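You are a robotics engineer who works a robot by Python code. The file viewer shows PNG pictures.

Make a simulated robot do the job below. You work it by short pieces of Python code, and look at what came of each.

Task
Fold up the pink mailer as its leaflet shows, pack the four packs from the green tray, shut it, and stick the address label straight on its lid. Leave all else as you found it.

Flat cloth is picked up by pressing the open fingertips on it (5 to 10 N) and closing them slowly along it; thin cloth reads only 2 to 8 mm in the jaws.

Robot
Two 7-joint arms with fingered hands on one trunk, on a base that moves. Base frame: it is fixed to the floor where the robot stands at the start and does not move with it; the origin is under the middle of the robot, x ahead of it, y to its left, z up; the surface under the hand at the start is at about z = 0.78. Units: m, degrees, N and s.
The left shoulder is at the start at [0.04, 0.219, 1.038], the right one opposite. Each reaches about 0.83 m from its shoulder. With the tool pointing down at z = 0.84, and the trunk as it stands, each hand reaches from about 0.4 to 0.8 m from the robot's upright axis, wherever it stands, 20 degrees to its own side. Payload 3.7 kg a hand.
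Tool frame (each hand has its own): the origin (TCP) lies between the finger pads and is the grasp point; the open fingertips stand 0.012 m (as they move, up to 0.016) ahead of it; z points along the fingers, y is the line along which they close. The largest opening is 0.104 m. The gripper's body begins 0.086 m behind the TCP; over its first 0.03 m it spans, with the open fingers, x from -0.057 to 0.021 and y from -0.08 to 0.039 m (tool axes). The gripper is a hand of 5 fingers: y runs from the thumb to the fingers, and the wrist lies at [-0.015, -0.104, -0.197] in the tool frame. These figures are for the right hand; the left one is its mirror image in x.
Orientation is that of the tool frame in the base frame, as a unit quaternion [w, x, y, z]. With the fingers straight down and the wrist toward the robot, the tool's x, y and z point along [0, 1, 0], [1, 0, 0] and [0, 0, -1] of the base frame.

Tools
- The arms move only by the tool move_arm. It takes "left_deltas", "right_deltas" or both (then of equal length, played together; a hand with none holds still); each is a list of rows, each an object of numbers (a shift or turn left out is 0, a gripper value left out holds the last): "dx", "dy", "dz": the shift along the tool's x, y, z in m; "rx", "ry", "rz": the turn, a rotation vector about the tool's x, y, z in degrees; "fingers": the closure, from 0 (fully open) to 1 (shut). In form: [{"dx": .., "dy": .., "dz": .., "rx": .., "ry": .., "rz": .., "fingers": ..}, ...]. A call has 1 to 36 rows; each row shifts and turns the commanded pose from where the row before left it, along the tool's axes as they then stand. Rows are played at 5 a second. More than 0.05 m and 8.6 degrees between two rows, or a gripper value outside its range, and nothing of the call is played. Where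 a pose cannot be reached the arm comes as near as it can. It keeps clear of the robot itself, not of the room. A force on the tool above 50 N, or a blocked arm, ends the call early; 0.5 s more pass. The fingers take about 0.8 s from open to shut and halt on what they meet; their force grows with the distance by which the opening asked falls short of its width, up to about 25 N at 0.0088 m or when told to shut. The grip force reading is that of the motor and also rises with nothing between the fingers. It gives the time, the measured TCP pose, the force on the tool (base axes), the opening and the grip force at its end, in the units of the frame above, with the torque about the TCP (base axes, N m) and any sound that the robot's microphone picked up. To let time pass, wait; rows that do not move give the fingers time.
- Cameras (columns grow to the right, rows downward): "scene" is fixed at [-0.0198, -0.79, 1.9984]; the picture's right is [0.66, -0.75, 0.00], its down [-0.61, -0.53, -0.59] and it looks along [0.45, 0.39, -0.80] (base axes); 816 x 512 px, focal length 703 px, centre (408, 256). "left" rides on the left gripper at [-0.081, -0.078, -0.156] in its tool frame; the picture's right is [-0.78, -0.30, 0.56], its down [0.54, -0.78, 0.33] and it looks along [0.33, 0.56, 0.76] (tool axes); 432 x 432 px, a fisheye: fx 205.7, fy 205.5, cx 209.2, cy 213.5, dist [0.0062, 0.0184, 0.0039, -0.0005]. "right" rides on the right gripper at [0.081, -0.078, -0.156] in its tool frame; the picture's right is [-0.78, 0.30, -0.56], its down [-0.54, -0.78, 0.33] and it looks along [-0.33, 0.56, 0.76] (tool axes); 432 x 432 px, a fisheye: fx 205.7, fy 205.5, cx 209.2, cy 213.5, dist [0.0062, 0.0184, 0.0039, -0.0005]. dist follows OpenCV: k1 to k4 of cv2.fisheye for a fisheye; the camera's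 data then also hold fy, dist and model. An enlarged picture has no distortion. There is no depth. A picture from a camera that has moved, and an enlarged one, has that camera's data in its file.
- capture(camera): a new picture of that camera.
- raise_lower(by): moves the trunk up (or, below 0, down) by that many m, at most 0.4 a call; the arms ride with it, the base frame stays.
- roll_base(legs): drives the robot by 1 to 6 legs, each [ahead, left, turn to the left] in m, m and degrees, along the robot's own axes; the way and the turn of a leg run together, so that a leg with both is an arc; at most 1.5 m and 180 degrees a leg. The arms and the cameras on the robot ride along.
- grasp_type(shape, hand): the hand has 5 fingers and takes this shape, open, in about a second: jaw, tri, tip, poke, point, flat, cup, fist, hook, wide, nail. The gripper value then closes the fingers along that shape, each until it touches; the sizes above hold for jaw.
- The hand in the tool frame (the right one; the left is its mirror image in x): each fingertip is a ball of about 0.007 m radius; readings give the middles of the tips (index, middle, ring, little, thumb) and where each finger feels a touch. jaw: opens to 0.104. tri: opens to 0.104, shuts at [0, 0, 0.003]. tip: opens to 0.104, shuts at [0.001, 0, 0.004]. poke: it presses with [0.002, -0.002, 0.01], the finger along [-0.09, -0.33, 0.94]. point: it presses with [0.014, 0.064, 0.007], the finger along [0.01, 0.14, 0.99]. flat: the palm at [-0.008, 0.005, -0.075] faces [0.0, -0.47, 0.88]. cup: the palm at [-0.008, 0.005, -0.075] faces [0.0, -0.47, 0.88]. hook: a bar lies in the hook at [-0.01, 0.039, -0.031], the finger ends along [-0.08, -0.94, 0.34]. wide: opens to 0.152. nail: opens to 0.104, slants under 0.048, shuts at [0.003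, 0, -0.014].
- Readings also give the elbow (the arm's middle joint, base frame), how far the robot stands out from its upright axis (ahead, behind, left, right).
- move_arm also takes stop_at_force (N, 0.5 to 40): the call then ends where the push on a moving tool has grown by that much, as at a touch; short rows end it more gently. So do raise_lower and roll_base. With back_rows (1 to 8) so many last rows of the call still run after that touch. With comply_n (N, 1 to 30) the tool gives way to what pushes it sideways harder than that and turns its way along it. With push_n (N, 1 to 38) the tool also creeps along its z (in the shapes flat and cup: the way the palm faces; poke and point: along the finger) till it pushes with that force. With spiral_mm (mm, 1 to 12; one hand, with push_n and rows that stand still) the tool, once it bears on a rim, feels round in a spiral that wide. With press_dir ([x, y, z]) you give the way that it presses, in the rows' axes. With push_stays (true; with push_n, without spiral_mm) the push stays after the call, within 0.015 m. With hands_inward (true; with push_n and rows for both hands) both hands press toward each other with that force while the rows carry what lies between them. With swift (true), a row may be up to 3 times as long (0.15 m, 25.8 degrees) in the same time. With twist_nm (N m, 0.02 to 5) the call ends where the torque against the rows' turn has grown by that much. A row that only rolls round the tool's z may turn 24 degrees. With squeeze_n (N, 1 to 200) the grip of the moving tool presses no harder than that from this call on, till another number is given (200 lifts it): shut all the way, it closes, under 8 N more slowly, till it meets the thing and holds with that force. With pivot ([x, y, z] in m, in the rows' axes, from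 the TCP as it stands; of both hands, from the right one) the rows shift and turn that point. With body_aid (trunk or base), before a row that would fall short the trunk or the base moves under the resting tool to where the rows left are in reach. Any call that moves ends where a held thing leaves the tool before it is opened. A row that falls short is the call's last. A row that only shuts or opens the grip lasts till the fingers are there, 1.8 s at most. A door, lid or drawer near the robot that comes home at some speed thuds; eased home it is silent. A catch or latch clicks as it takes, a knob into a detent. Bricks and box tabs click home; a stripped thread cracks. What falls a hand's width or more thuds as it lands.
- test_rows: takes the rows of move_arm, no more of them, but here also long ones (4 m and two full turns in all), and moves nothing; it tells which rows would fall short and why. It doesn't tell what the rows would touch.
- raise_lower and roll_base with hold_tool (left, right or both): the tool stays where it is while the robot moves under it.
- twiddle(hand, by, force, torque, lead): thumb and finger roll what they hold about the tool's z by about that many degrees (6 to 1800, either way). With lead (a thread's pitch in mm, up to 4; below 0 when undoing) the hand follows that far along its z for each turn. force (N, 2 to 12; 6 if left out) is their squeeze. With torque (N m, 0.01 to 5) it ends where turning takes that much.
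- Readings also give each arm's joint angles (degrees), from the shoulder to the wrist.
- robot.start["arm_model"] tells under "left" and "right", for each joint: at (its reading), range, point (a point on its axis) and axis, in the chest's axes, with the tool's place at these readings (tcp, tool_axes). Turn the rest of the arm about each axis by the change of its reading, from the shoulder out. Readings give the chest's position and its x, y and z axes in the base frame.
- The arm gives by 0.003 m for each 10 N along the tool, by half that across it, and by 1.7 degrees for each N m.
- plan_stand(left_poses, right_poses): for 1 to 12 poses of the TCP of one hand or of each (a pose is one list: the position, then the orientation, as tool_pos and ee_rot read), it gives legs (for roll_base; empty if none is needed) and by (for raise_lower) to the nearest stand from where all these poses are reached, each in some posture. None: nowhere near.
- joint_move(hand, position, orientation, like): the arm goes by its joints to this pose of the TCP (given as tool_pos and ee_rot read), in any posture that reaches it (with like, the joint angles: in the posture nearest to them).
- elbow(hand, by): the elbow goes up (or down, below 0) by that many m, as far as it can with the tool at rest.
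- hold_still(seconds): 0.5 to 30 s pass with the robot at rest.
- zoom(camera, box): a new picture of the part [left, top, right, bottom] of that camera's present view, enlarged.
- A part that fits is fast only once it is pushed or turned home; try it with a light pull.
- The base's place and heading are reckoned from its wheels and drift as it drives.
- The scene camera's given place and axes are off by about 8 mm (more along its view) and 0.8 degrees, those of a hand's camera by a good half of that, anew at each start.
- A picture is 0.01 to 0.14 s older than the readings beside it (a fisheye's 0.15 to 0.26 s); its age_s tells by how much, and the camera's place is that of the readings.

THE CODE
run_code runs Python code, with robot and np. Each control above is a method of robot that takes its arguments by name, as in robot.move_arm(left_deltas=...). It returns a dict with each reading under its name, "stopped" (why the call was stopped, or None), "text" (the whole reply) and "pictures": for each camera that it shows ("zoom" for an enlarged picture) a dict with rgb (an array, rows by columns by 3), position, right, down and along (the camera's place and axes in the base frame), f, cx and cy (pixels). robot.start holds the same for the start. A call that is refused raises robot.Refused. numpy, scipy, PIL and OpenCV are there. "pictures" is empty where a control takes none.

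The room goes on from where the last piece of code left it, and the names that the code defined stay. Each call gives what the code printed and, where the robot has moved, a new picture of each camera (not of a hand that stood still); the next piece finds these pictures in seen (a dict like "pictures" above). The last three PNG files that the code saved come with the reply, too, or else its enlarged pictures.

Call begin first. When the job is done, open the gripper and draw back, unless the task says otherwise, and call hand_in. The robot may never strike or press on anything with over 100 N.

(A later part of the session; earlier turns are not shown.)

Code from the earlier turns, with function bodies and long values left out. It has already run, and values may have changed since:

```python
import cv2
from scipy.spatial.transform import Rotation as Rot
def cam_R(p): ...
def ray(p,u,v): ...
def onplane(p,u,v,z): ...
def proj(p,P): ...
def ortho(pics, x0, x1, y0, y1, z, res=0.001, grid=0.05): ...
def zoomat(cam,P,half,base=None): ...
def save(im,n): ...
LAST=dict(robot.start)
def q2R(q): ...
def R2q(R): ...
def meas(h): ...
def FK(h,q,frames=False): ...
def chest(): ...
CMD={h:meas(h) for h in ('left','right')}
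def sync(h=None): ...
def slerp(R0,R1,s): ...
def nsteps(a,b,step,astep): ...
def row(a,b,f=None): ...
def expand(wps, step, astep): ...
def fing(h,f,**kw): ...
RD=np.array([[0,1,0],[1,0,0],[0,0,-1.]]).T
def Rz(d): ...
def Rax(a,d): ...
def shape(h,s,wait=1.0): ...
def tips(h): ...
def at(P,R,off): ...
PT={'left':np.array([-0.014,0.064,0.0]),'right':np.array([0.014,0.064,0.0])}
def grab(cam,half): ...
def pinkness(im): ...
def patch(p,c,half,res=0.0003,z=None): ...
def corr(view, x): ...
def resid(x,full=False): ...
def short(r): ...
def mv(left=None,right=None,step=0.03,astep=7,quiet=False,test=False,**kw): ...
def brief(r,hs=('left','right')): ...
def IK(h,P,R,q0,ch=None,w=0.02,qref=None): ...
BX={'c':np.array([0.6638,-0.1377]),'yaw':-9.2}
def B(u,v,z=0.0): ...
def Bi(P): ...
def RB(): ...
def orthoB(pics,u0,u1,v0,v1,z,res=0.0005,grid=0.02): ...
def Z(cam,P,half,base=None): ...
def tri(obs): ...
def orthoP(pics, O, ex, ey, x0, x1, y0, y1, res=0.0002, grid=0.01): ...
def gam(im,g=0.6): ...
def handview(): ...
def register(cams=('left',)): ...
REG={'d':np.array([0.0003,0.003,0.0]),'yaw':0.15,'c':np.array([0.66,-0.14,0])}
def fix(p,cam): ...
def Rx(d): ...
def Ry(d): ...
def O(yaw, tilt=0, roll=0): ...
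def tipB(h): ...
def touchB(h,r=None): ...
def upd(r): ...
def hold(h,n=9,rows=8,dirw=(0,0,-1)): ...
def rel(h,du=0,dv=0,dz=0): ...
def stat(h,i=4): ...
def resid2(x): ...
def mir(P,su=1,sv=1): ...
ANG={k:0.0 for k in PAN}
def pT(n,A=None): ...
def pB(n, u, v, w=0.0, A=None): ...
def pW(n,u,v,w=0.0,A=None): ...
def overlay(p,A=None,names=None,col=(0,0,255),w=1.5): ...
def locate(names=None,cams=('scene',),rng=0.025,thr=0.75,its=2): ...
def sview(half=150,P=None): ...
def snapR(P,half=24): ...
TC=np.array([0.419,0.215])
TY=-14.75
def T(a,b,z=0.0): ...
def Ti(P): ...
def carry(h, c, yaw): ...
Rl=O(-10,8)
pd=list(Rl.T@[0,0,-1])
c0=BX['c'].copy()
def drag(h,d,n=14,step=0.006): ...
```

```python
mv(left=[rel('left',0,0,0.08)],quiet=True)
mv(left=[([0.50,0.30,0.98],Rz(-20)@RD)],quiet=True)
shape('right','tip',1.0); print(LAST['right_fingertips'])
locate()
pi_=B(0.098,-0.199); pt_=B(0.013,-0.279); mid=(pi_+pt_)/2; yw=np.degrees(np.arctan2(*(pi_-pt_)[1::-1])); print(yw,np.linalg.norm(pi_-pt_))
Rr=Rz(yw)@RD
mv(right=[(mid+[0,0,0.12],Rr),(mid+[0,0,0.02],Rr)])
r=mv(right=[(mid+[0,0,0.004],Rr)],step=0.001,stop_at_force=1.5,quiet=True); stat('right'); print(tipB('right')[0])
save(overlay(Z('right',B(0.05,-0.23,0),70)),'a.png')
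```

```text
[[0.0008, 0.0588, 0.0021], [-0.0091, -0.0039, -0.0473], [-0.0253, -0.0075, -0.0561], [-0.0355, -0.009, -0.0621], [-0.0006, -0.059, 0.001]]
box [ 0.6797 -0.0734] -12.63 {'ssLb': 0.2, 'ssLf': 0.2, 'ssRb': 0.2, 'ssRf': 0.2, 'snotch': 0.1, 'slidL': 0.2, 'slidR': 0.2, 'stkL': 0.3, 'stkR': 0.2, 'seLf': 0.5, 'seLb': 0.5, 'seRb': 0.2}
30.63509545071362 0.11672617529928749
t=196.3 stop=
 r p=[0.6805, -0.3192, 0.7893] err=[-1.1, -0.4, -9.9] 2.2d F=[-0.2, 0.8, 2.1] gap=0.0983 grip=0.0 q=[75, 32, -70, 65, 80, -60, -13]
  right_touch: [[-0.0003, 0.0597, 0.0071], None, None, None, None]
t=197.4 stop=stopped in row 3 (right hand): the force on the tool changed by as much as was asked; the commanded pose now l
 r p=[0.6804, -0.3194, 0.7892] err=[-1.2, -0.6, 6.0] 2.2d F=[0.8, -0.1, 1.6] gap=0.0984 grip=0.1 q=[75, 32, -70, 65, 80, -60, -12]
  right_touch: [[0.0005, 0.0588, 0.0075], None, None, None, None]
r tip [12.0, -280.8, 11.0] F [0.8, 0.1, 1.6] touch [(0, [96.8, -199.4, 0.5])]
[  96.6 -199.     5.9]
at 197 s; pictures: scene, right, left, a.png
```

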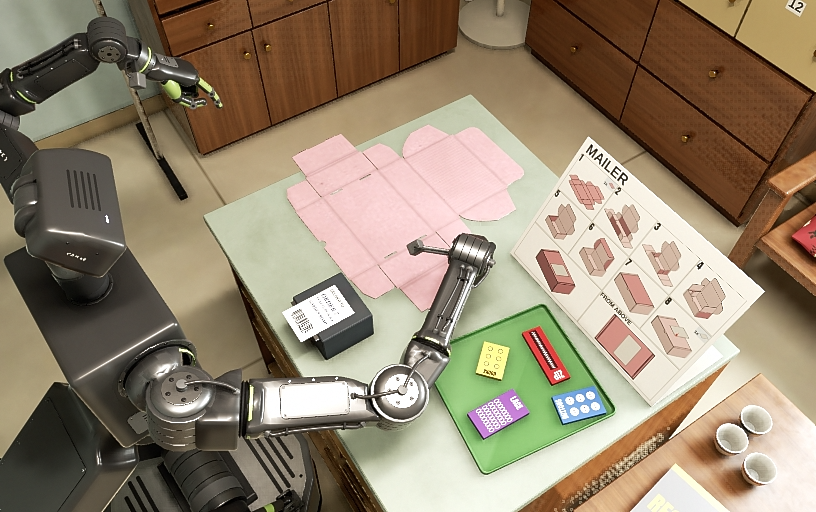

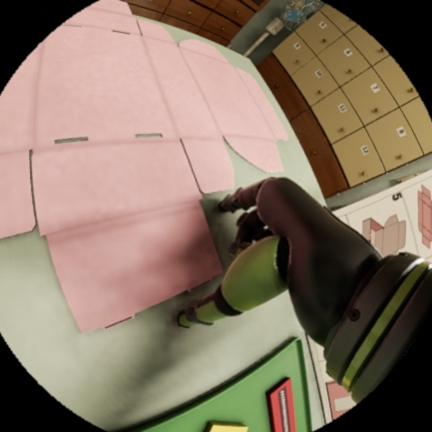

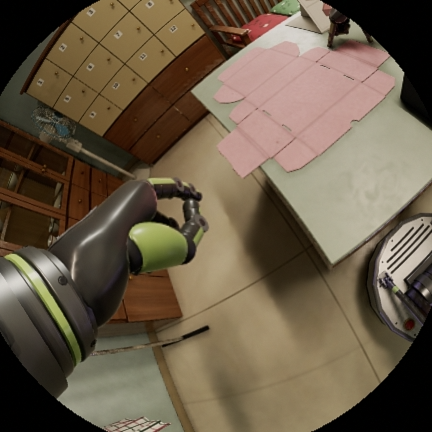

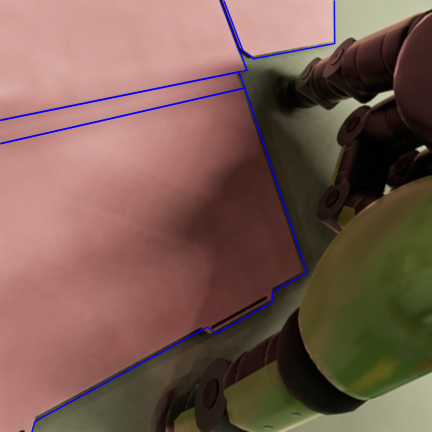

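```python
def settle(*hs):
    upd(robot.hold_still(seconds=0.5))
    for h in hs: sync(h)
def mvp(h,wps,**kw):
    # free-air move that ends accurately
    r=mv(**{h:wps},quiet=True,**kw)
    if r['bad']: return r
    tgt=CMD[h]; settle(h)
    if np.linalg.norm(tgt[0]-CMD[h][0])>0.0012 or np.degrees(Rot.from_matrix(tgt[1].T@CMD[h][1]).magnitude())>0.5:
        r=mv(**{h:[tgt]},quiet=True)
    return r
mv(right=[rel('right',0,0,0.015)],quiet=True); settle('right','left')
mvp('right',[(mid+[0,0,0.018],Rr@Rx(0.4))])
r=mv(right=[(mid+[0,0,0.004],None)],step=0.001,stop_at_force=1.5,quiet=True); stat('right'); print(tipB('right')[0])
def pushblank(d,dyaw=0,h='right'):
    c0=BX['c'].copy(); p0=CMD[h][0]
    r=mv(**{h:[carry(h,c0+np.array(d[:2]),BX['yaw']+dyaw)]},step=0.006,push_n=1.5,quiet=True)
    BX['c']=c0+0.9*(meas(h)[0]-p0)[:2]; BX['yaw']+=dyaw; locate(rng=0.025)
    print('box moved',np.round((BX['c']-c0)*1000,1),'table',np.round(Ti(BX['c']),4)); stat(h); print(tipB(h)[0])
pushblank(Rz(TY)@[0,0.04,0],-1)
save(overlay(sview(170)),'a.png')
```

```text
t=203.6 stop=stopped in row 10 (right hand): the force on the tool changed by as much as was asked; the commanded pose now 
 r p=[0.6836, -0.3198, 0.7881] err=[2.0, -1.0, 4.9] 0.1d F=[-0.7, -0.4, 1.0] gap=0.0985 grip=0.1 q=[74, 32, -69, 64, 81, -60, -14]
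  right_touch: [[0.0001, 0.0596, 0.0087], None, None, None, None]
r tip [15.2, -280.5, 8.6] F [-0.6, -0.5, 1.0] touch [(0, [100.9, -198.6, -0.5])]
[ 100.5 -199.     6.1]
box [ 0.6829 -0.0464] -12.15 {'ssLb': 0.1, 'ssLf': 0.2, 'ssRf': 0.2, 'snotch': 0.4, 'slidL': 0.1, 'slidR': 0.2, 'stkL': 0.2, 'stkR': 0.3}
box moved [ 3.3 27.1] table [0.3218 0.1855]
r tip [7.5, -266.9, 8.6] F [-0.4, -1.7, 1.7] touch [(0, [94.8, -187.3, 1.0])]
[  93.8 -187.7    4.9]
at 206 s; pictures: scene, right, a.png
```

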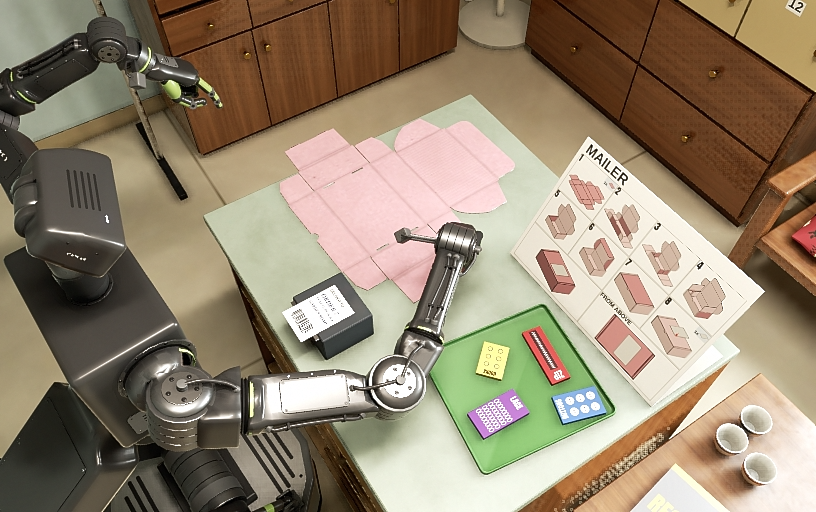

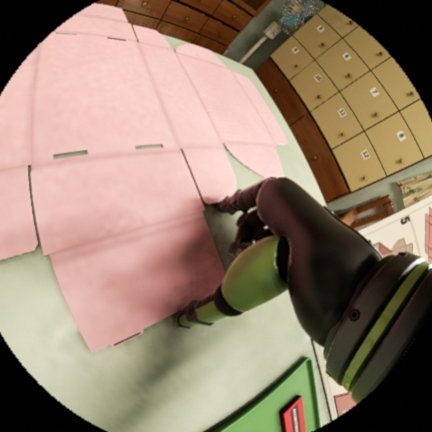

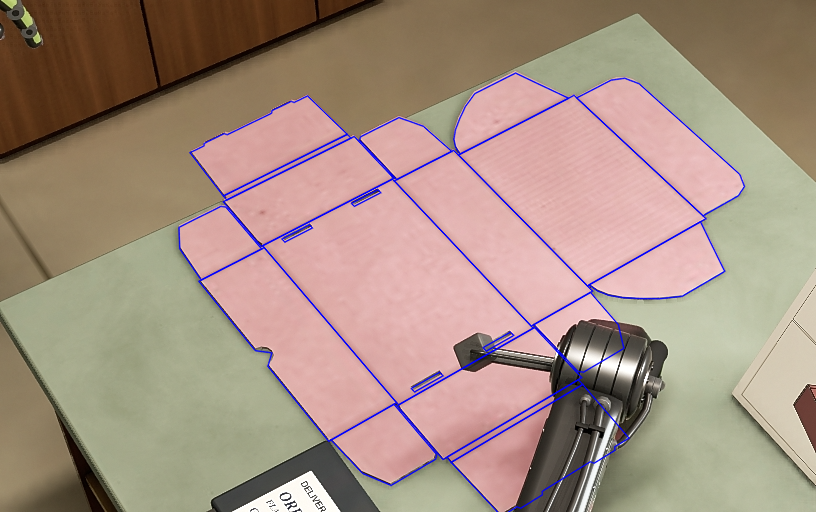

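```python
p,R=CMD['right']; mv(right=[(p+[0,0,-0.0003],R@Rx(-1.3))],quiet=True); stat('right'); print(tipB('right')[0])
pushblank(Rz(TY)@[0,0.06,0],-1.5)
b=Ti(BX['c'])[1]; pushblank(Rz(TY)@[0,b-0.068,0],np.clip(TY-BX['yaw'],-2,2))
save(overlay(sview(170)),'a.png')
```

```text
r tip [7.9, -267.4, 7.5] F [0.5, 0.1, 0.5] touch [(4, [7.3, -267.7, 0.0])]
[  94.9 -187.1    7.2]
box [0.706  0.0121] -15.13 {'ssLb': 0.2, 'ssLf': 0.2, 'ssRf': 0.3, 'snotch': 0.2, 'slidR': 0.1, 'stkL': 0.4, 'stkR': 0.1}
box moved [23.  58.5] table [0.3292 0.1231]
r tip [11.4, -266.2, 7.3] F [-0.2, -1.6, 1.5] touch [(4, [10.8, -264.4, 1.7])]
[  93.4 -187.5    7.3]
box [0.7266 0.0652] -16.27 {'ssLf': 1.1, 'ssRf': 0.2, 'snotch': 0.1, 'slidR': 0.5, 'stkR': 0.2}
box moved [20.7 53. ] table [0.3356 0.0666]
r tip [12.0, -267.0, 9.0] F [0.8, -2.0, 2.5] touch [(4, [7.4, -268.0, 2.2])]
[  93.1 -188.1    7.6]
at 236 s; pictures: scene, right, a.png
```

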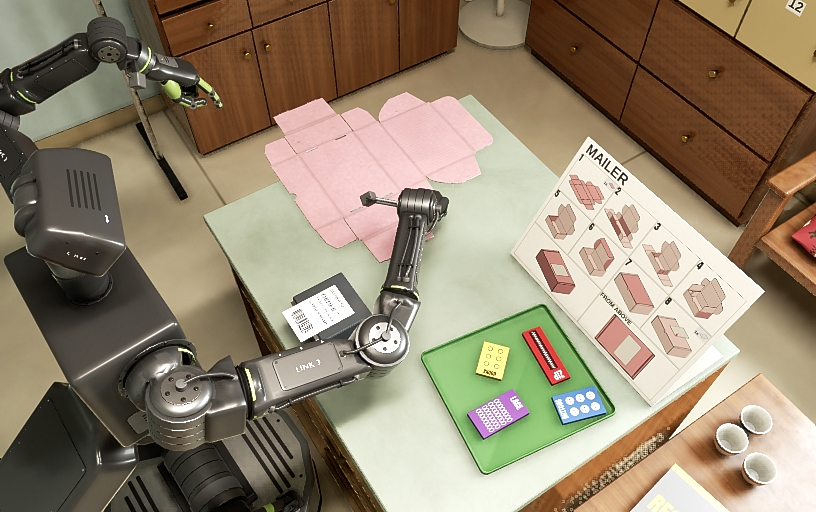

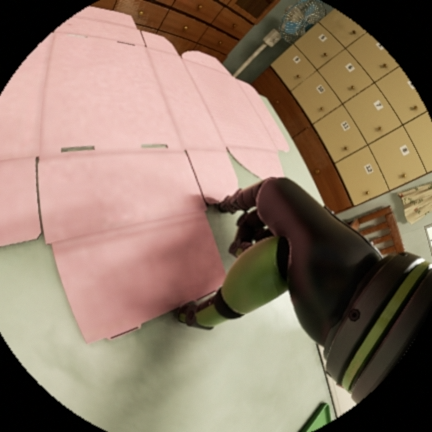

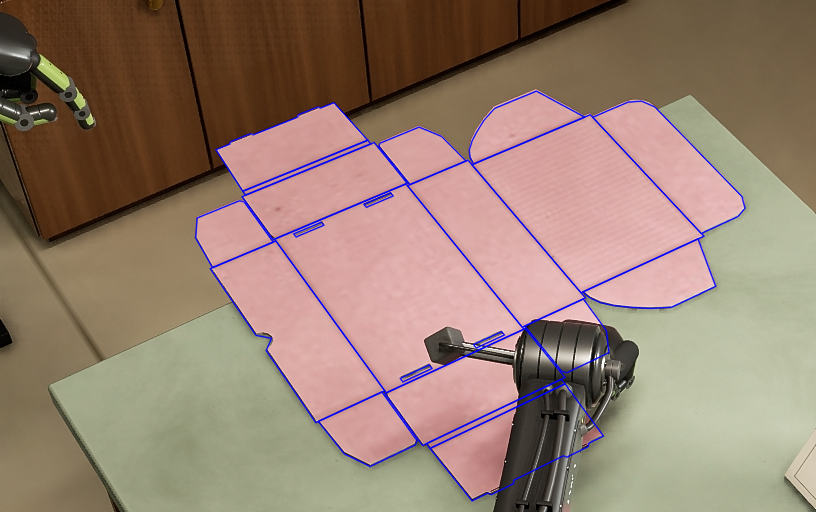

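```python
mv(right=[rel('right',0,-0.005,0.0),rel('right',0,-0.01,0.08)],quiet=True); settle('right')
mv(right=[([0.52,-0.38,0.98],Rz(10)@RD)],left=[([0.52,0.15,0.98],Rz(-25)@RD)],quiet=True)
shape('right','point',0)
def drive_to(a,b,hd=None,**kw):
    x,y,h=LAST['robot x, y, heading']; P=T(a,b); d=Rz(-h)@np.array([P[0]-x,P[1]-y,0]); legs=[[float(d[0]),float(d[1]),0]]
    if hd is not None and abs(hd-h)>1: legs.append([0,0,float(hd-h)])
    r=upd(robot.roll_base(legs=legs,**kw)); sync(); print('base',r['robot x, y, heading'],np.round(Ti(r['robot x, y, heading']),3),r.get('stopped')); return r
drive_to(-0.29,0.09,-15)
mv(left=[(B(-0.08,0.26,0.16),O(-15))],right=[(B(-0.08,-0.26,0.16),O(15))],quiet=True); settle('left','right')
locate(); s=(BX['c'].copy(),BX['yaw'])
locate(cams=('left',)); l=(BX['c'].copy(),BX['yaw'])
locate(cams=('right',)); r_=(BX['c'].copy(),BX['yaw'])
save(np.zeros((8,8,3),np.uint8),'z.png')
```

```text
base [0.1169, 0.1996, -15.1] [-0.288  0.092] None
box [0.7267 0.0653] -16.28 {'snotch': 0.1, 'slidR': 0.4, 'stkR': 0.0, 'seRb': 0.3, 'siRb': 0.3}
box [0.7255 0.0622] -16.3 {'lsRb': 1.1, 'llidR': 0.2, 'ltkL': 1.0, 'ltkR': 0.4, 'leLf': 1.1}
box [0.7254 0.0596] -16.11 {'rsRb': 0.3, 'rsRf': 0.4, 'rlidR': 1.1, 'rtkL': 4.7, 'rtkR': 1.7, 'reRb': 0.3, 'riRb': 0.4}
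at 248 s; pictures: scene, right, left, z.png
```

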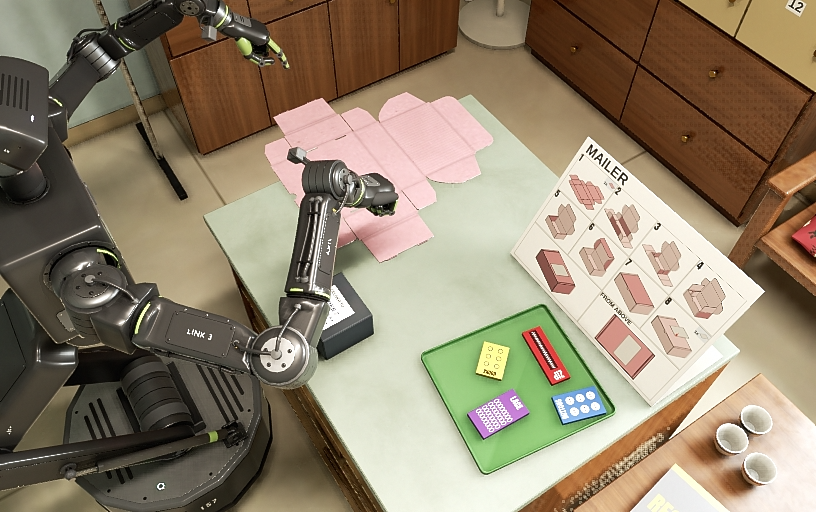

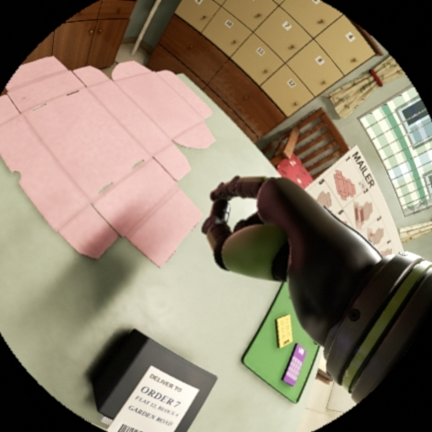

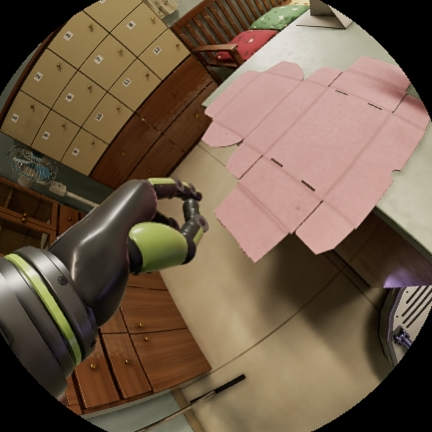

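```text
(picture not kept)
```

```python
def shift_world(s,n):
    # s: box pose in the old frame, n: in the new one
    global TC,TY
    dy=n[1]-s[1]; G=Rz(dy); f=lambda P:G@(np.array([P[0],P[1],0])-np.array([*s[0],0]))+np.array([*n[0],0])
    img=f(REG['c']+REG['d']); REG['d']=img-REG['c']; REG['yaw']+=dy
    TC=f(TC)[:2]; TY+=dy; BX['c']=np.array(n[0]); BX['yaw']=n[1]
shift_world(s,((l[0]+r_[0])/2,(l[1]+r_[1])/2))
def ovl(p,A=None,names=None):
    im=overlay(p,A,names) if names!=[] else np.ascontiguousarray(p['rgb'].copy())
    for h,col in(('left',(0,255,255)),('right',(255,255,0))):
        for P in tips(h)[[0,1,4]]:
            dist=(P-p['position'])@p['along']
            if dist>0.02:
                q=proj(p,P)[0]-0.5; cv2.circle(im,tuple(np.round(q*8).astype(int)),int(8*0.007*p['f']/dist),col,1,cv2.LINE_AA,3)
    return im
Rl=O(0,0); Rr=O(-8,0)
PL=lambda u,v,z,R: (at(B(u,v,z),R,PT['left']),R)
PR=lambda u,v,z,R: (at(B(u,v,z),R,PT['right']),R)
mv(left=[PL(0.092,0.197,0.08,Rl),PL(0.092,0.197,0.025,Rl)],right=[PR(0.092,-0.197,0.08,Rr),PR(0.092,-0.197,0.025,Rr)],quiet=True); settle('left','right')
mv(right=[PR(0.092,-0.197,0.014,Rr)],left=[PL(0.092,0.197,0.002,Rl)],step=0.004,quiet=True)
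r=mv(right=[PR(0.092,-0.197,0.002,Rr)],step=0.001,stop_at_force=1.5,quiet=True); stat('right',0); stat('left',0)
save(np.hstack([ovl(Z('left',B(0.08,0.19,0),45)),ovl(Z('right',B(0.08,-0.19,0),45))]),'a.png')
save(ovl(sview(170)),'b.png')
```

```text
t=254.9 stop=stopped in row 11 (right hand): the force on the tool changed by as much as was asked; the commanded pose now 
 r p=[0.694, -0.1406, 0.7851] err=[-0.7, -0.1, 3.9] 0.6d F=[0.4, -0.4, 1.5] gap=0.0963 grip=0.1 q=[74, 31, -74, 78, 44, -73, 58]
  right_touch: [[0.0151, 0.0633, 0.0057], None, None, None, None]
r tip [90.2, -198.5, 6.6] F [0.5, -0.3, 1.5] touch [(0, [90.9, -196.3, 0.8])]
l tip [90.2, 196.0, 2.1] F [-0.6, -1.2, -0.5] touch []
at 255 s; pictures: scene, right, left, a.png, b.png
```

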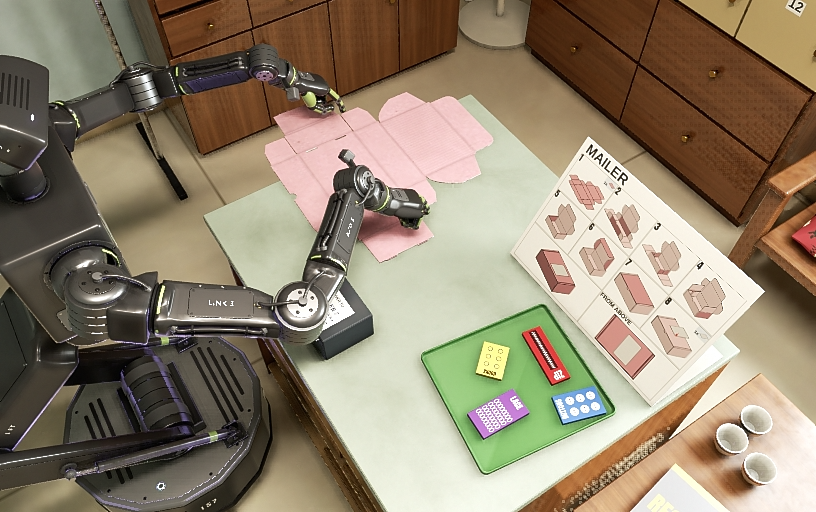

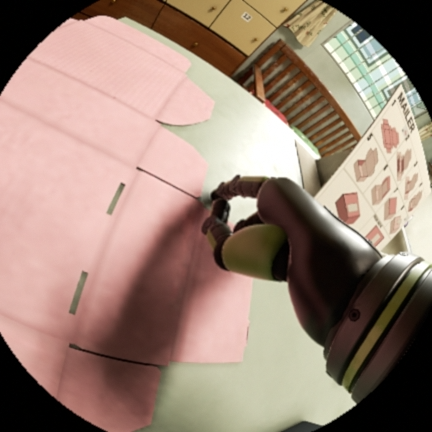

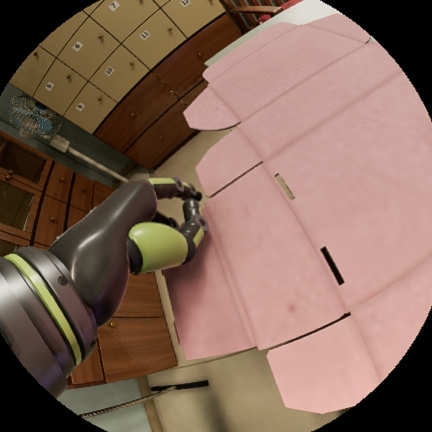

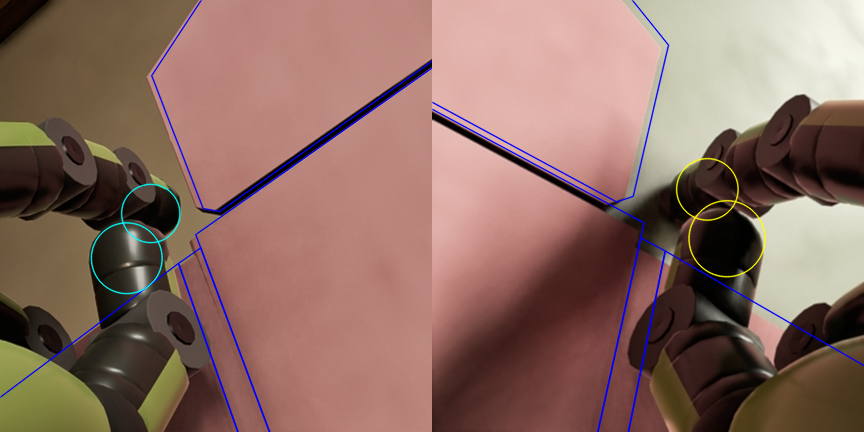

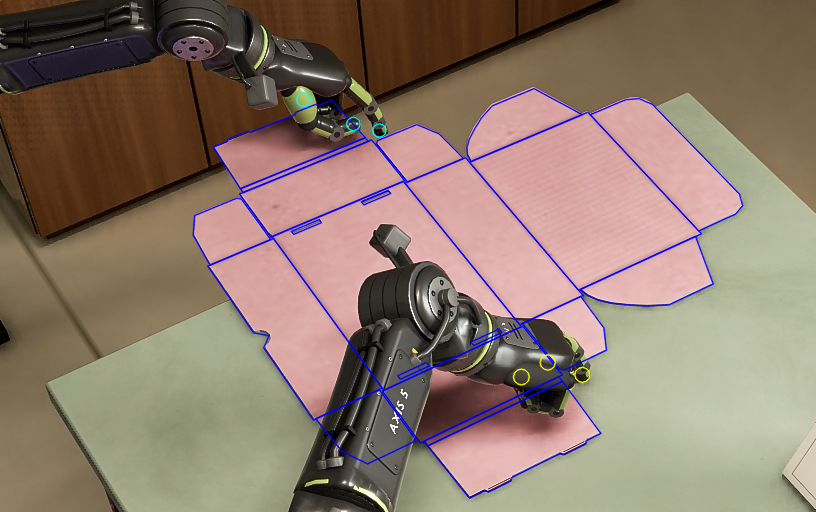

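```python
def pull(d,dyaw=0):
    c0=BX['c'].copy(); c1=c0+np.array(d[:2]); p0=tips('left')[0]
    r=mv(left=[carry('left',c1,BX['yaw']+dyaw)],right=[carry('right',c1,BX['yaw']+dyaw)],step=0.006,quiet=True,stop_at_force=8)
    BX['c']=c0+0.93*np.array(d[:2]); BX['yaw']+=dyaw; locate(rng=0.02)
    print('box moved',np.round((BX['c']-c0)*1000,1),'table',np.round(Ti(BX['c']),4)); stat('right',0); stat('left',0); return r
r=pull(Rz(TY)@[-0.07,0,0],1.0)
if not r['bad'] and abs(tipB('right')[0][0]-80)<8: r=pull(Rz(TY)@[-0.07,0,0],np.clip(TY-BX['yaw'],-1,1))
save(ovl(sview(170)),'b.png')
```

```text
box [0.6695 0.0754] -15.03 {'ssLf': 0.7, 'snotch': 0.4, 'slidR': 0.4, 'stkR': 0.1, 'siRb': 0.2}
box moved [-55.9  14.4] table [0.2779 0.0666]
r tip [77.8, -197.0, 8.2] F [-0.1, -0.1, 0.4] touch [(0, [74.4, -198.2, 2.4])]
l tip [79.1, 198.9, 3.3] F [-0.7, 0.4, 0.2] touch []
box [0.6017 0.0933] -14.77 {'ssLf': 1.1, 'snotch': 0.4, 'slidR': 0.2, 'stkR': 0.2, 'siRb': 0.1}
box moved [-67.8  17.9] table [0.2077 0.0664]
r tip [76.2, -194.8, 9.1] F [0.1, -0.5, -0.7] touch []
l tip [79.5, 196.9, 3.1] F [-0.2, -0.1, 0.3] touch []
at 262 s; pictures: scene, right, left, b.png
```

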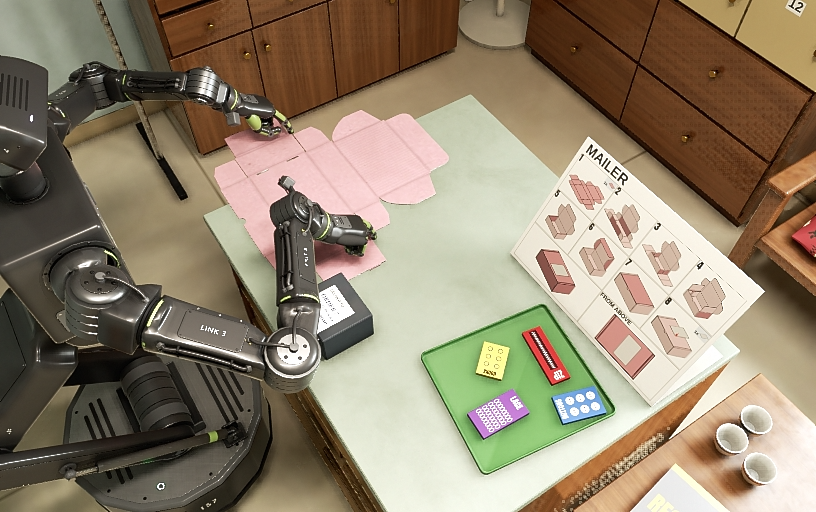

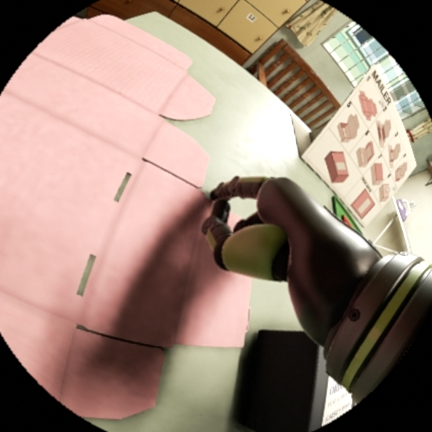

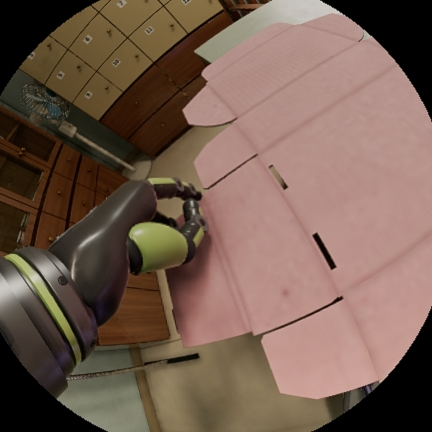

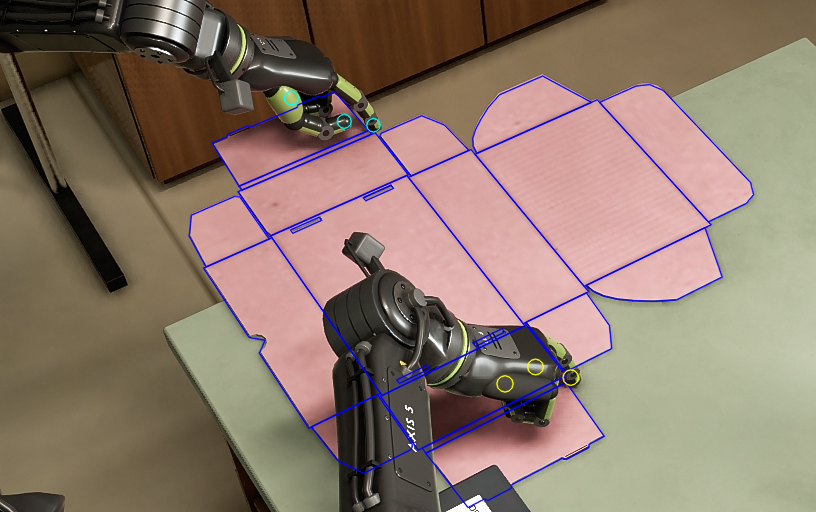

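```python
print(LAST['right_elbow'],LAST['left_elbow'],LAST['chest position'])
mv(right=[rel('right',0.005,0,0)],quiet=True)
r=mv(right=[rel('right',0,0,-0.006)],step=0.001,stop_at_force=1.2,quiet=True); stat('right',0)
mv(right=[rel('right',-0.002,0,0)],quiet=True)
r=pull(Rz(TY)@[-0.045,0,0],0); print(LAST['right_elbow'])
mv(right=[rel('right',0.0,0,-0.001)],quiet=True)
r=pull(Rz(TY)@[0.122-Ti(BX['c'])[0],0,0],np.clip(TY-BX['yaw'],-1,1)); print(LAST['right_elbow'],LAST['left_elbow'])
save(ovl(sview(170)),'b.png')
```

```text
[0.2575, -0.2901, 0.9597] [0.4383, 0.5865, 0.9146] [0.1197, 0.1984, 1.0385]
t=264.1 stop=stopped in row 4 (right hand): the force on the tool changed by as much as was asked; the commanded pose now l
 r p=[0.5682, -0.1053, 0.7857] err=[0.0, 1.9, 6.6] 0.3d F=[-0.6, -0.5, 1.0] gap=0.0961 grip=0.2 q=[68, 46, -74, 113, 41, -85, 73]
  right_touch: [[0.0134, 0.0623, 0.0061], None, None, None, None]
r tip [81.4, -195.8, 6.7] F [-0.5, -0.6, 1.0] touch [(0, [81.9, -196.4, 0.8])]
box [0.5588 0.105 ] -14.66 {'ssLf': 0.4, 'snotch': 0.2, 'slidR': 0.2, 'stkR': 0.2, 'siRb': 0.1}
box moved [-42.9  11.7] table [0.1633 0.066 ]
r tip [77.9, -196.9, 7.9] F [1.1, 0.1, 1.2] touch [(0, [77.2, -197.1, 2.4])]
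l tip [78.5, 195.8, 3.7] F [0.9, 0.4, -0.3] touch []
[0.2395, -0.2966, 0.9527]
box [0.5197 0.1144] -14.55 {'ssLf': 1.0, 'slidR': 0.5, 'stkR': 0.2}
box moved [-39.1   9.4] table [0.1231 0.0668]
r tip [76.5, -197.5, 5.8] F [1.7, -0.1, 1.9] touch [(0, [76.8, -197.6, 0.3])]
l tip [78.1, 197.3, 2.8] F [0.0, -0.1, -0.4] touch []
[0.2273, -0.3045, 0.9531] [0.4029, 0.6279, 0.9273]
at 270 s; pictures: scene, right, left, b.png
```

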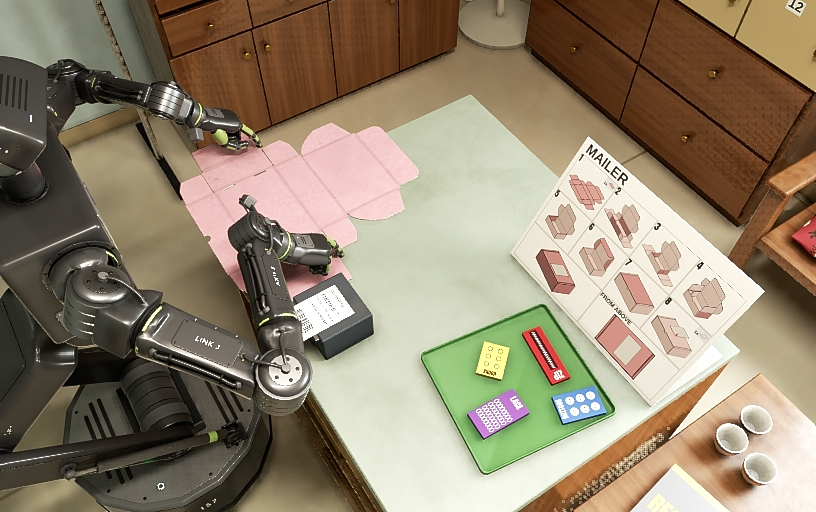

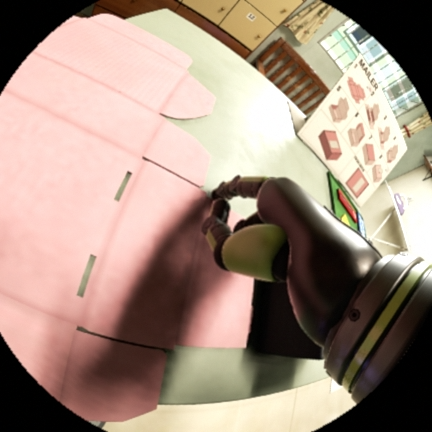

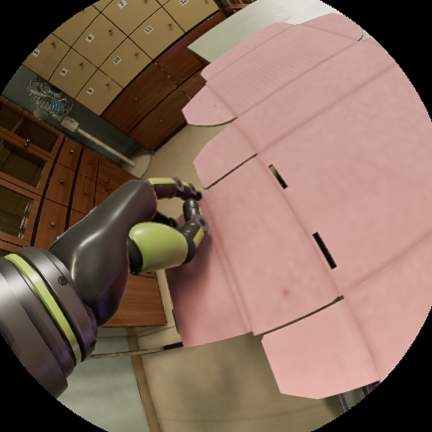

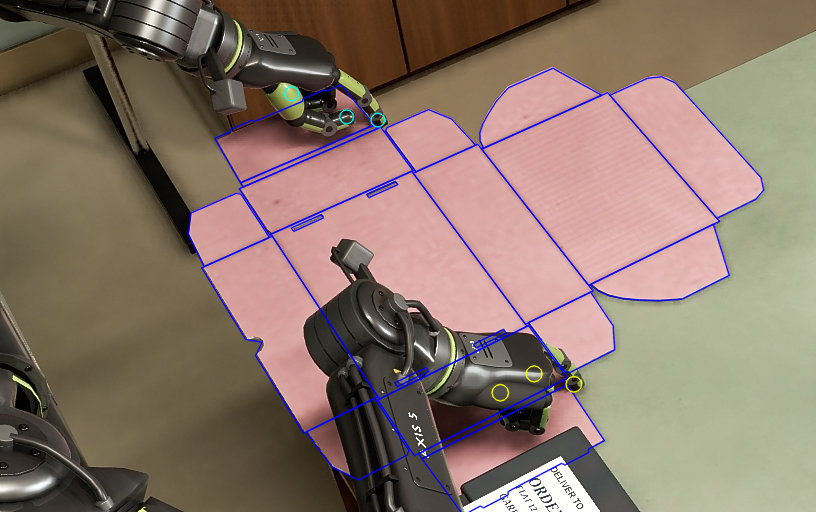

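```python
mv(left=[rel('left',0.008,0.004,0),rel('left',0.008,0.01,0.08)],right=[rel('right',0.006,0,0.002),rel('right',0.006,0,0.1)],quiet=True); settle('left','right')
Rr=O(45,-5)
mv(right=[PR(0.0,-0.035,0.1,Rr)],left=[(B(0.05,0.33,0.12),O(-30,10))],quiet=True)
shape('left','flat',1.5); FL=np.array(LAST['left_fingertips']); print(FL)
locate()
def track(h,poses,q0=None,ch=None,verbose=True):
    q=np.array(LAST[h+'_joint angles'] if q0 is None else q0,float); out=[]
    for P,R in poses:
        q,e,ea,pts=IK(h,P,R,q,ch); out.append((q.copy(),e,ea,pts))
        if verbose: print(np.round(q).astype(int),'err %.0f mm %.0f d'%(e*1000,ea),'elbow',np.round(Bi(pts[3]),2),'wrist',np.round(Bi(pts[5]),2))
    return out
def lidpose(phi,yaw,tilt,roll0,k,off,uf=225,vf=95,w=-10):
    A=dict(ANG); A['K']=phi; R=Rax(-RB()[:,1],phi*k)@O(yaw,tilt,roll0)
    return (at(pW('lid',uf,vf,w,A),R,off),R)
for roll0 in (0,-180):
    print('roll0',roll0)
    pre=[(B(0.1,0.3,0.1),O(-45,20,roll0*s)) for s in (0.25,0.5,0.75)]
    q=track('left',pre,verbose=False)[-1][0]
    track('left',[lidpose(p,-72,33,roll0,1,FL[1]) for p in (0,20,45,70,90,110)],q)
```

```text
[[-0.0128  0.0965 -0.025 ]
 [ 0.0113  0.1055 -0.0192]
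 [ 0.0338  0.0983 -0.0231]
 [ 0.0554  0.0759 -0.0355]
 [-0.0427  0.0563 -0.047 ]]
box [0.5196 0.1146] -14.67 {'ssRb': 0.2, 'slidR': 0.3, 'stkR': 0.1, 'seRb': 0.2}
roll0 0
[ 45  20 -11  41  92 -80 -90] err 0 mm 0 d elbow [-0.14  0.31  0.06] wrist [0.14 0.36 0.03]
[  41   21   -6   52   95  -76 -102] err 0 mm 0 d elbow [-0.16  0.31  0.05] wrist [0.13 0.36 0.05]
[  35   19    2   65   99  -74 -119] err 0 mm 0 d elbow [-0.18  0.3   0.03] wrist [0.11 0.36 0.07]
[  30   15   10   76  104  -76 -138] err 0 mm 0 d elbow [-0.2   0.29  0.  ] wrist [0.07 0.36 0.08]
[  26   11   16   83  108  -82 -155] err 0 mm 0 d elbow [-0.22  0.27 -0.01] wrist [0.05 0.36 0.07]
[  26   -1   32   87  103 -100 -169] err 0 mm 0 d elbow [-0.21  0.2  -0.02] wrist [0.03 0.36 0.06]
roll0 -180
[ 53  11  32  15  87 -99  69] err 0 mm 0 d elbow [-0.11  0.27  0.09] wrist [ 0.14  0.35 -0.04]
[  54   10   30   19   92 -107   56] err 0 mm 0 d elbow [-0.11  0.27  0.09] wrist [ 0.15  0.35 -0.02]
[  48   12   14   34  113 -111   44] err 0 mm 0 d elbow [-0.13  0.27  0.07] wrist [0.15 0.35 0.01]
[  43   17    1   49  128 -112   27] err 0 mm 0 d elbow [-0.15  0.29  0.05] wrist [0.14 0.35 0.04]
[  38   23   -8   60  135 -112   10] err 0 mm 0 d elbow [-0.17  0.32  0.04] wrist [0.12 0.35 0.06]
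[  35   30  -15   70  137 -110  -11] err 0 mm 0 d elbow [-0.2   0.36  0.04] wrist [0.1  0.35 0.08]
at 277 s; pictures: scene, right, left, 1144_zoom.png, 1145_zoom.png, 1146_zoom.png
```

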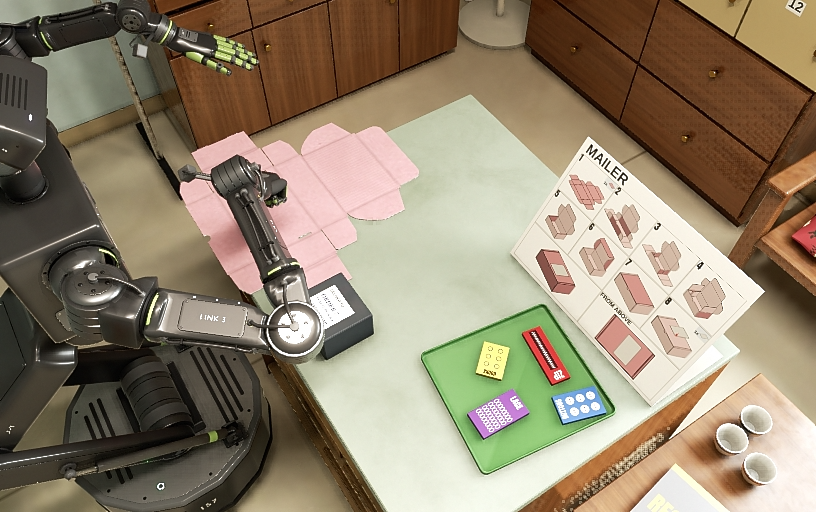

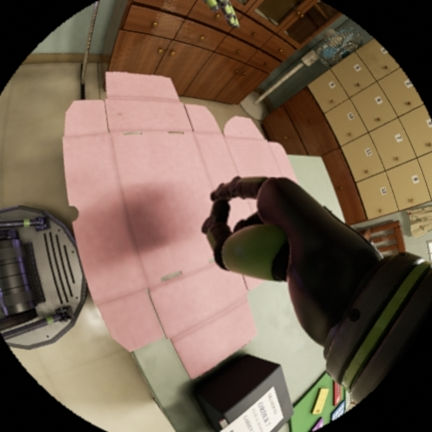

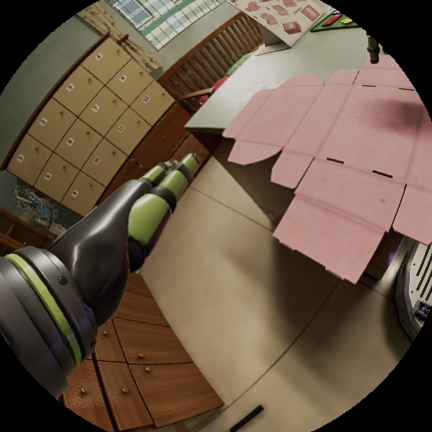

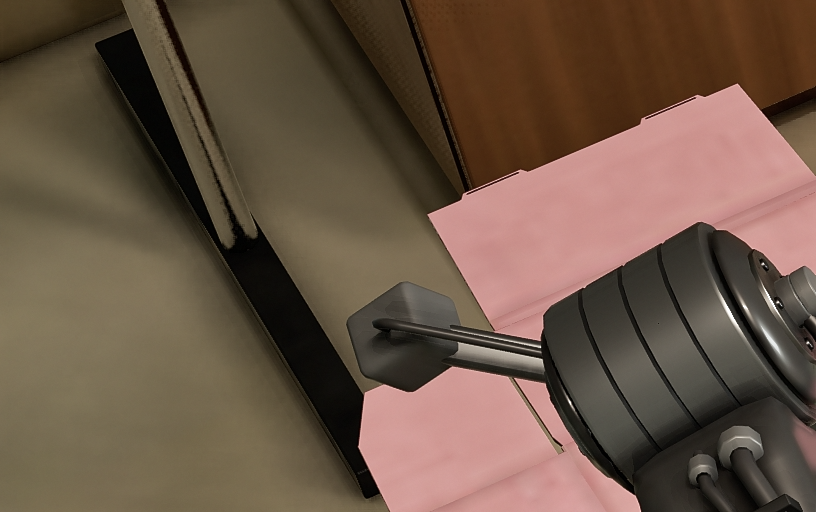

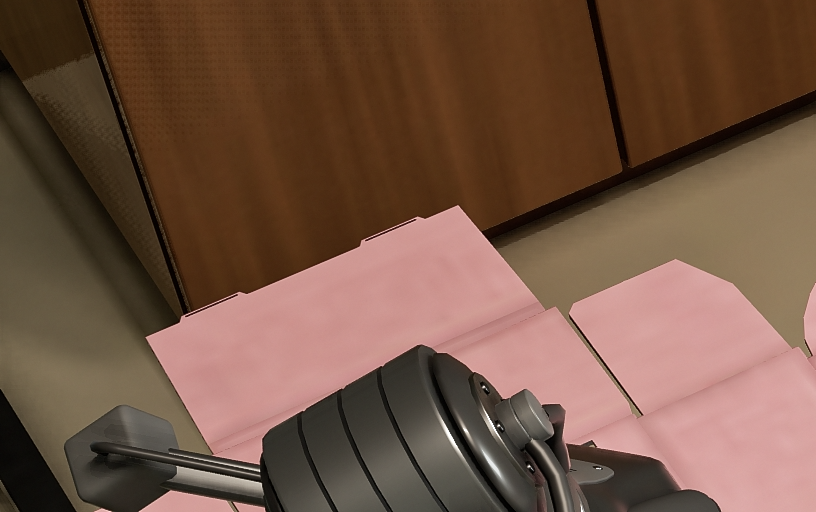

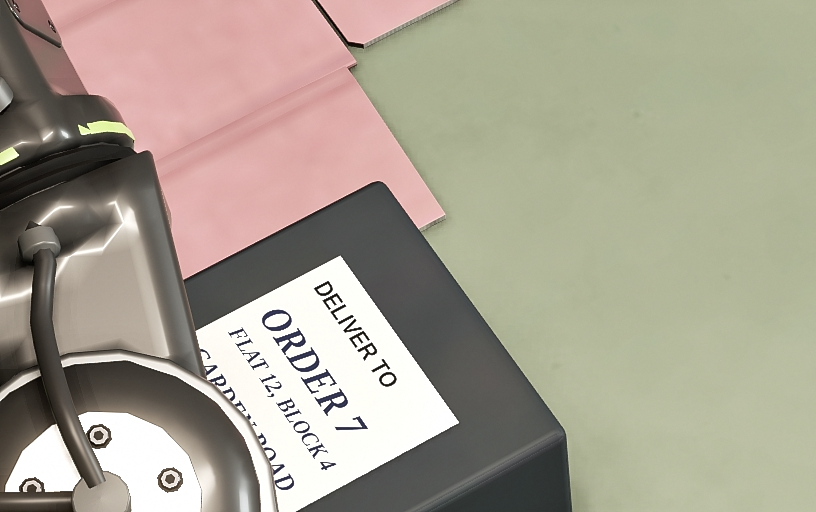

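```python
def nopic(): save(np.zeros((4,4,3),np.uint8),'z.png')
r=upd(robot.raise_lower(by=-0.04)); settle('left','right')
def press_at(h,u,v,R,n=14,z0=0.1):
    off=PT[h]
    mvp(h,[(at(B(u,v,z0),R,off),R),(at(B(u,v,0.018),R,off),R)])
    r=mv(**{h:[rel(h,0,0,-0.02)]},step=0.0015,stop_at_force=2.5,quiet=True); stat(h,0)
    return hold(h,n)
press_at('right',0.01,-0.005,O(45,0),14,0.06); print(LAST['right_elbow'])
def lp(phi,vf=100,w=-14,k=0.7,uf=225): return lidpose(phi,-77,33,0,k,FL[1],uf,vf,w)
track('left',[lp(p) for p in (0,30,60,90,115)])
P,R=lp(0,200,-20)
mv(left=[(P+[0,0,0.1],R),(P,R)],test=True)
```

```text
t=283.1 stop=stopped in row 10 (right hand): the force on the tool changed by as much as was asked; the commanded pose now 
 r p=[0.4814, 0.0629, 0.7892] err=[1.6, 0.1, 12.0] 0.8d F=[-0.7, 0.2, 1.8] gap=0.0003 grip=0.1 q=[69, 40, -70, 130, 56, -76, 41]
  right_touch: [[0.0136, 0.0635, 0.0061], None, None, None, None]
r tip [10.6, -4.9, 10.5] F [-0.7, 0.0, 1.8] touch [(0, [11.4, -5.1, 4.5])]
t=285.2 stop=
 r p=[0.4817, 0.0635, 0.7842] err=[0.0, 0.0, 0.0] 0.0d F=[-3.7, -3.3, 14.4] gap=0.0003 grip=0.0 q=[67, 40, -70, 130, 54, -74, 41]
  left_mean force: [0.07, -0.14, 0.03]
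  right_mean force: [-2.73, -3.0, 10.71]
  right_still pressing with: 14
  right_touch: [[0.0159, 0.0661, 0.0051], None, None, None, None]
[0.2827, -0.2699, 0.9076]
[ 55  20 -12  31  92 -87 -93] err 0 mm 0 d elbow [-0.12  0.3   0.06] wrist [0.17 0.37 0.02]
[ 48  24  -9  54  97 -81 -97] err 0 mm 0 d elbow [-0.14  0.32  0.04] wrist [0.15 0.37 0.08]
[  39   26   -3   75  101  -76 -104] err 0 mm 0 d elbow [-0.18  0.34  0.01] wrist [0.1  0.37 0.11]
[  27   26    6   93  105  -73 -117] err 0 mm 0 d elbow [-0.22  0.34 -0.02] wrist [0.03 0.37 0.12]
[  17   20   15  103  108  -76 -133] err 0 mm 0 d elbow [-0.27  0.31 -0.06] wrist [-0.02  0.37  0.09]
left hand would fall short: row 10, 11, 12 (row 10: joint 4 at its end (1 is at the shoulder); short by 0.023 m and 0.0 degrees; the last pose is in reach with the trunk moved by -0.1 m; with body_aid the robot looks for a place from which the rows are in reach)
left fingertips at the last pose, as now bent (base frame): [[0.766, 0.262, 0.761], [0.788, 0.249, 0.762], [0.811, 0.258, 0.762], [0.833, 0.283, 0.76], [0.738, 0.307, 0.758]]
at 285 s; pictures: scene, right, left
```

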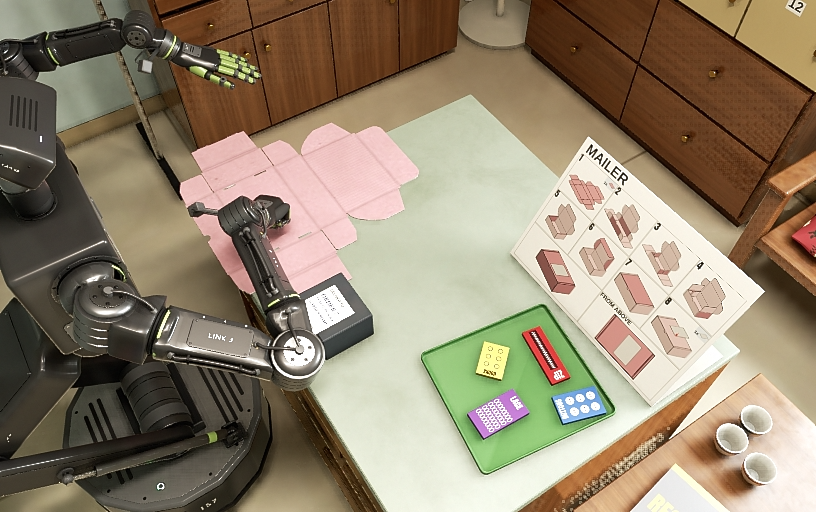

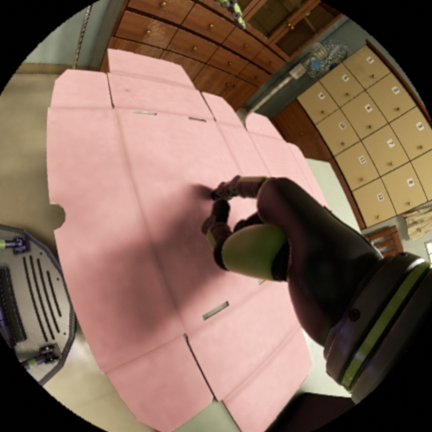

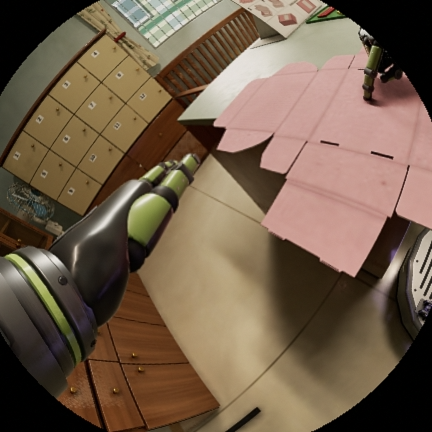

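```python
r=upd(robot.elbow(hand='right',by=0.06)); sync('right'); brief(r,('right',)); print(LAST['right_elbow'])
if not LAST.get('right_still pressing with') or 'right_still pressing with' not in r: hold('right',14)
Rw=O(-69,31); Pw=at(B(0.185,0.198,-0.014),Rw,FL[1])
r=mv(left=[(Pw+[0,0,0.07],Rw),(Pw,Rw),lp(0,150,-16,uf=205),lp(0,105,-16,uf=222),lp(0,100,-12),lp(30)],test=True)
```

```text
t=286.2 stop=
 r p=[0.4821, 0.0631, 0.7844] err=[0.0, 0.0, 0.0] 0.0d F=[-0.9, -2.2, 14.8] gap=0.0003 grip=0.0 q=[82, 43, -86, 130, 56, -64, 48]
  right_touch: [[0.0161, 0.0653, 0.0055], None, None, None, None]
[0.284, -0.2809, 0.9628]
t=288.1 stop=
 r p=[0.4817, 0.0633, 0.7842] err=[0.0, 0.0, 0.0] 0.0d F=[0.6, -0.9, 13.5] gap=0.0003 grip=0.0 q=[82, 43, -86, 130, 56, -64, 48]
  left_mean force: [-0.07, 0.09, 0.1]
  right_mean force: [-1.0, -1.88, 13.75]
  right_still pressing with: 14
  right_touch: [[0.0157, 0.0667, 0.0038], None, None, None, None]
every row is in reach
left fingertips at the last pose, as now bent (base frame): [[0.729, 0.168, 0.835], [0.75, 0.156, 0.845], [0.771, 0.165, 0.852], [0.793, 0.19, 0.855], [0.705, 0.213, 0.819]]
at 288 s; pictures: scene
```

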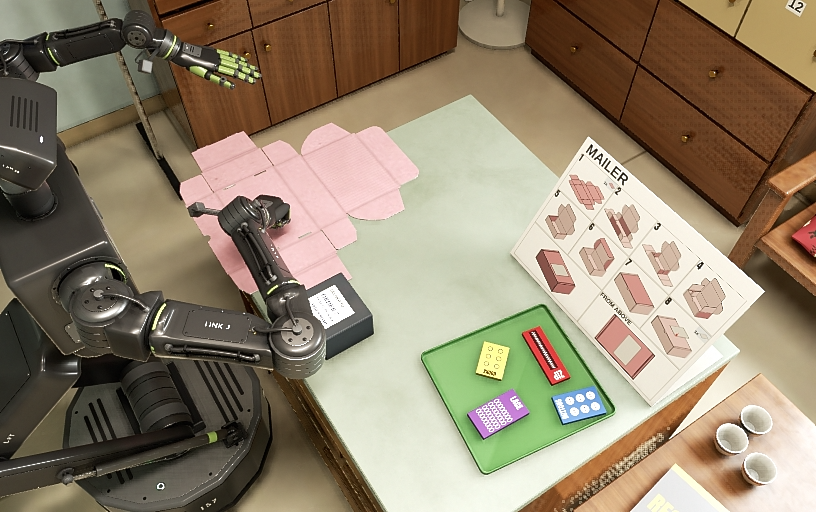

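```python
mv(left=[(Pw+[0,0,0.07],Rw)],quiet=True)
r=mv(left=[(Pw,Rw)],step=0.012); settle('left'); print(tipB('left'),np.round(Bi(LAST['left_elbow']),3))
save(ovl(Z('scene',B(0.08,0.22,0),110)),'a.png')
```

```text
t=292.3 stop=
 l p=[0.7301, 0.3371, 0.6952] err=[1.5, -1.0, 0.8] 0.3d F=[0.7, 0.1, 0.3] gap=0.0 grip=0.2 q=[44, 45, -35, 55, 123, -73, -88]
  right_still pressing with: 14
  right_touch: [[0.0153, 0.0659, 0.0058], None, None, None, None]
[[159.2 198.6 -12.4]
 [185.5 197.2 -12.7]
 [203.6 212.9 -13. ]
 [214.7 244.5 -13.9]
 [117.2 231.2 -13.6]] [-0.197  0.415  0.063]
at 293 s; pictures: scene, right, left, a.png
```

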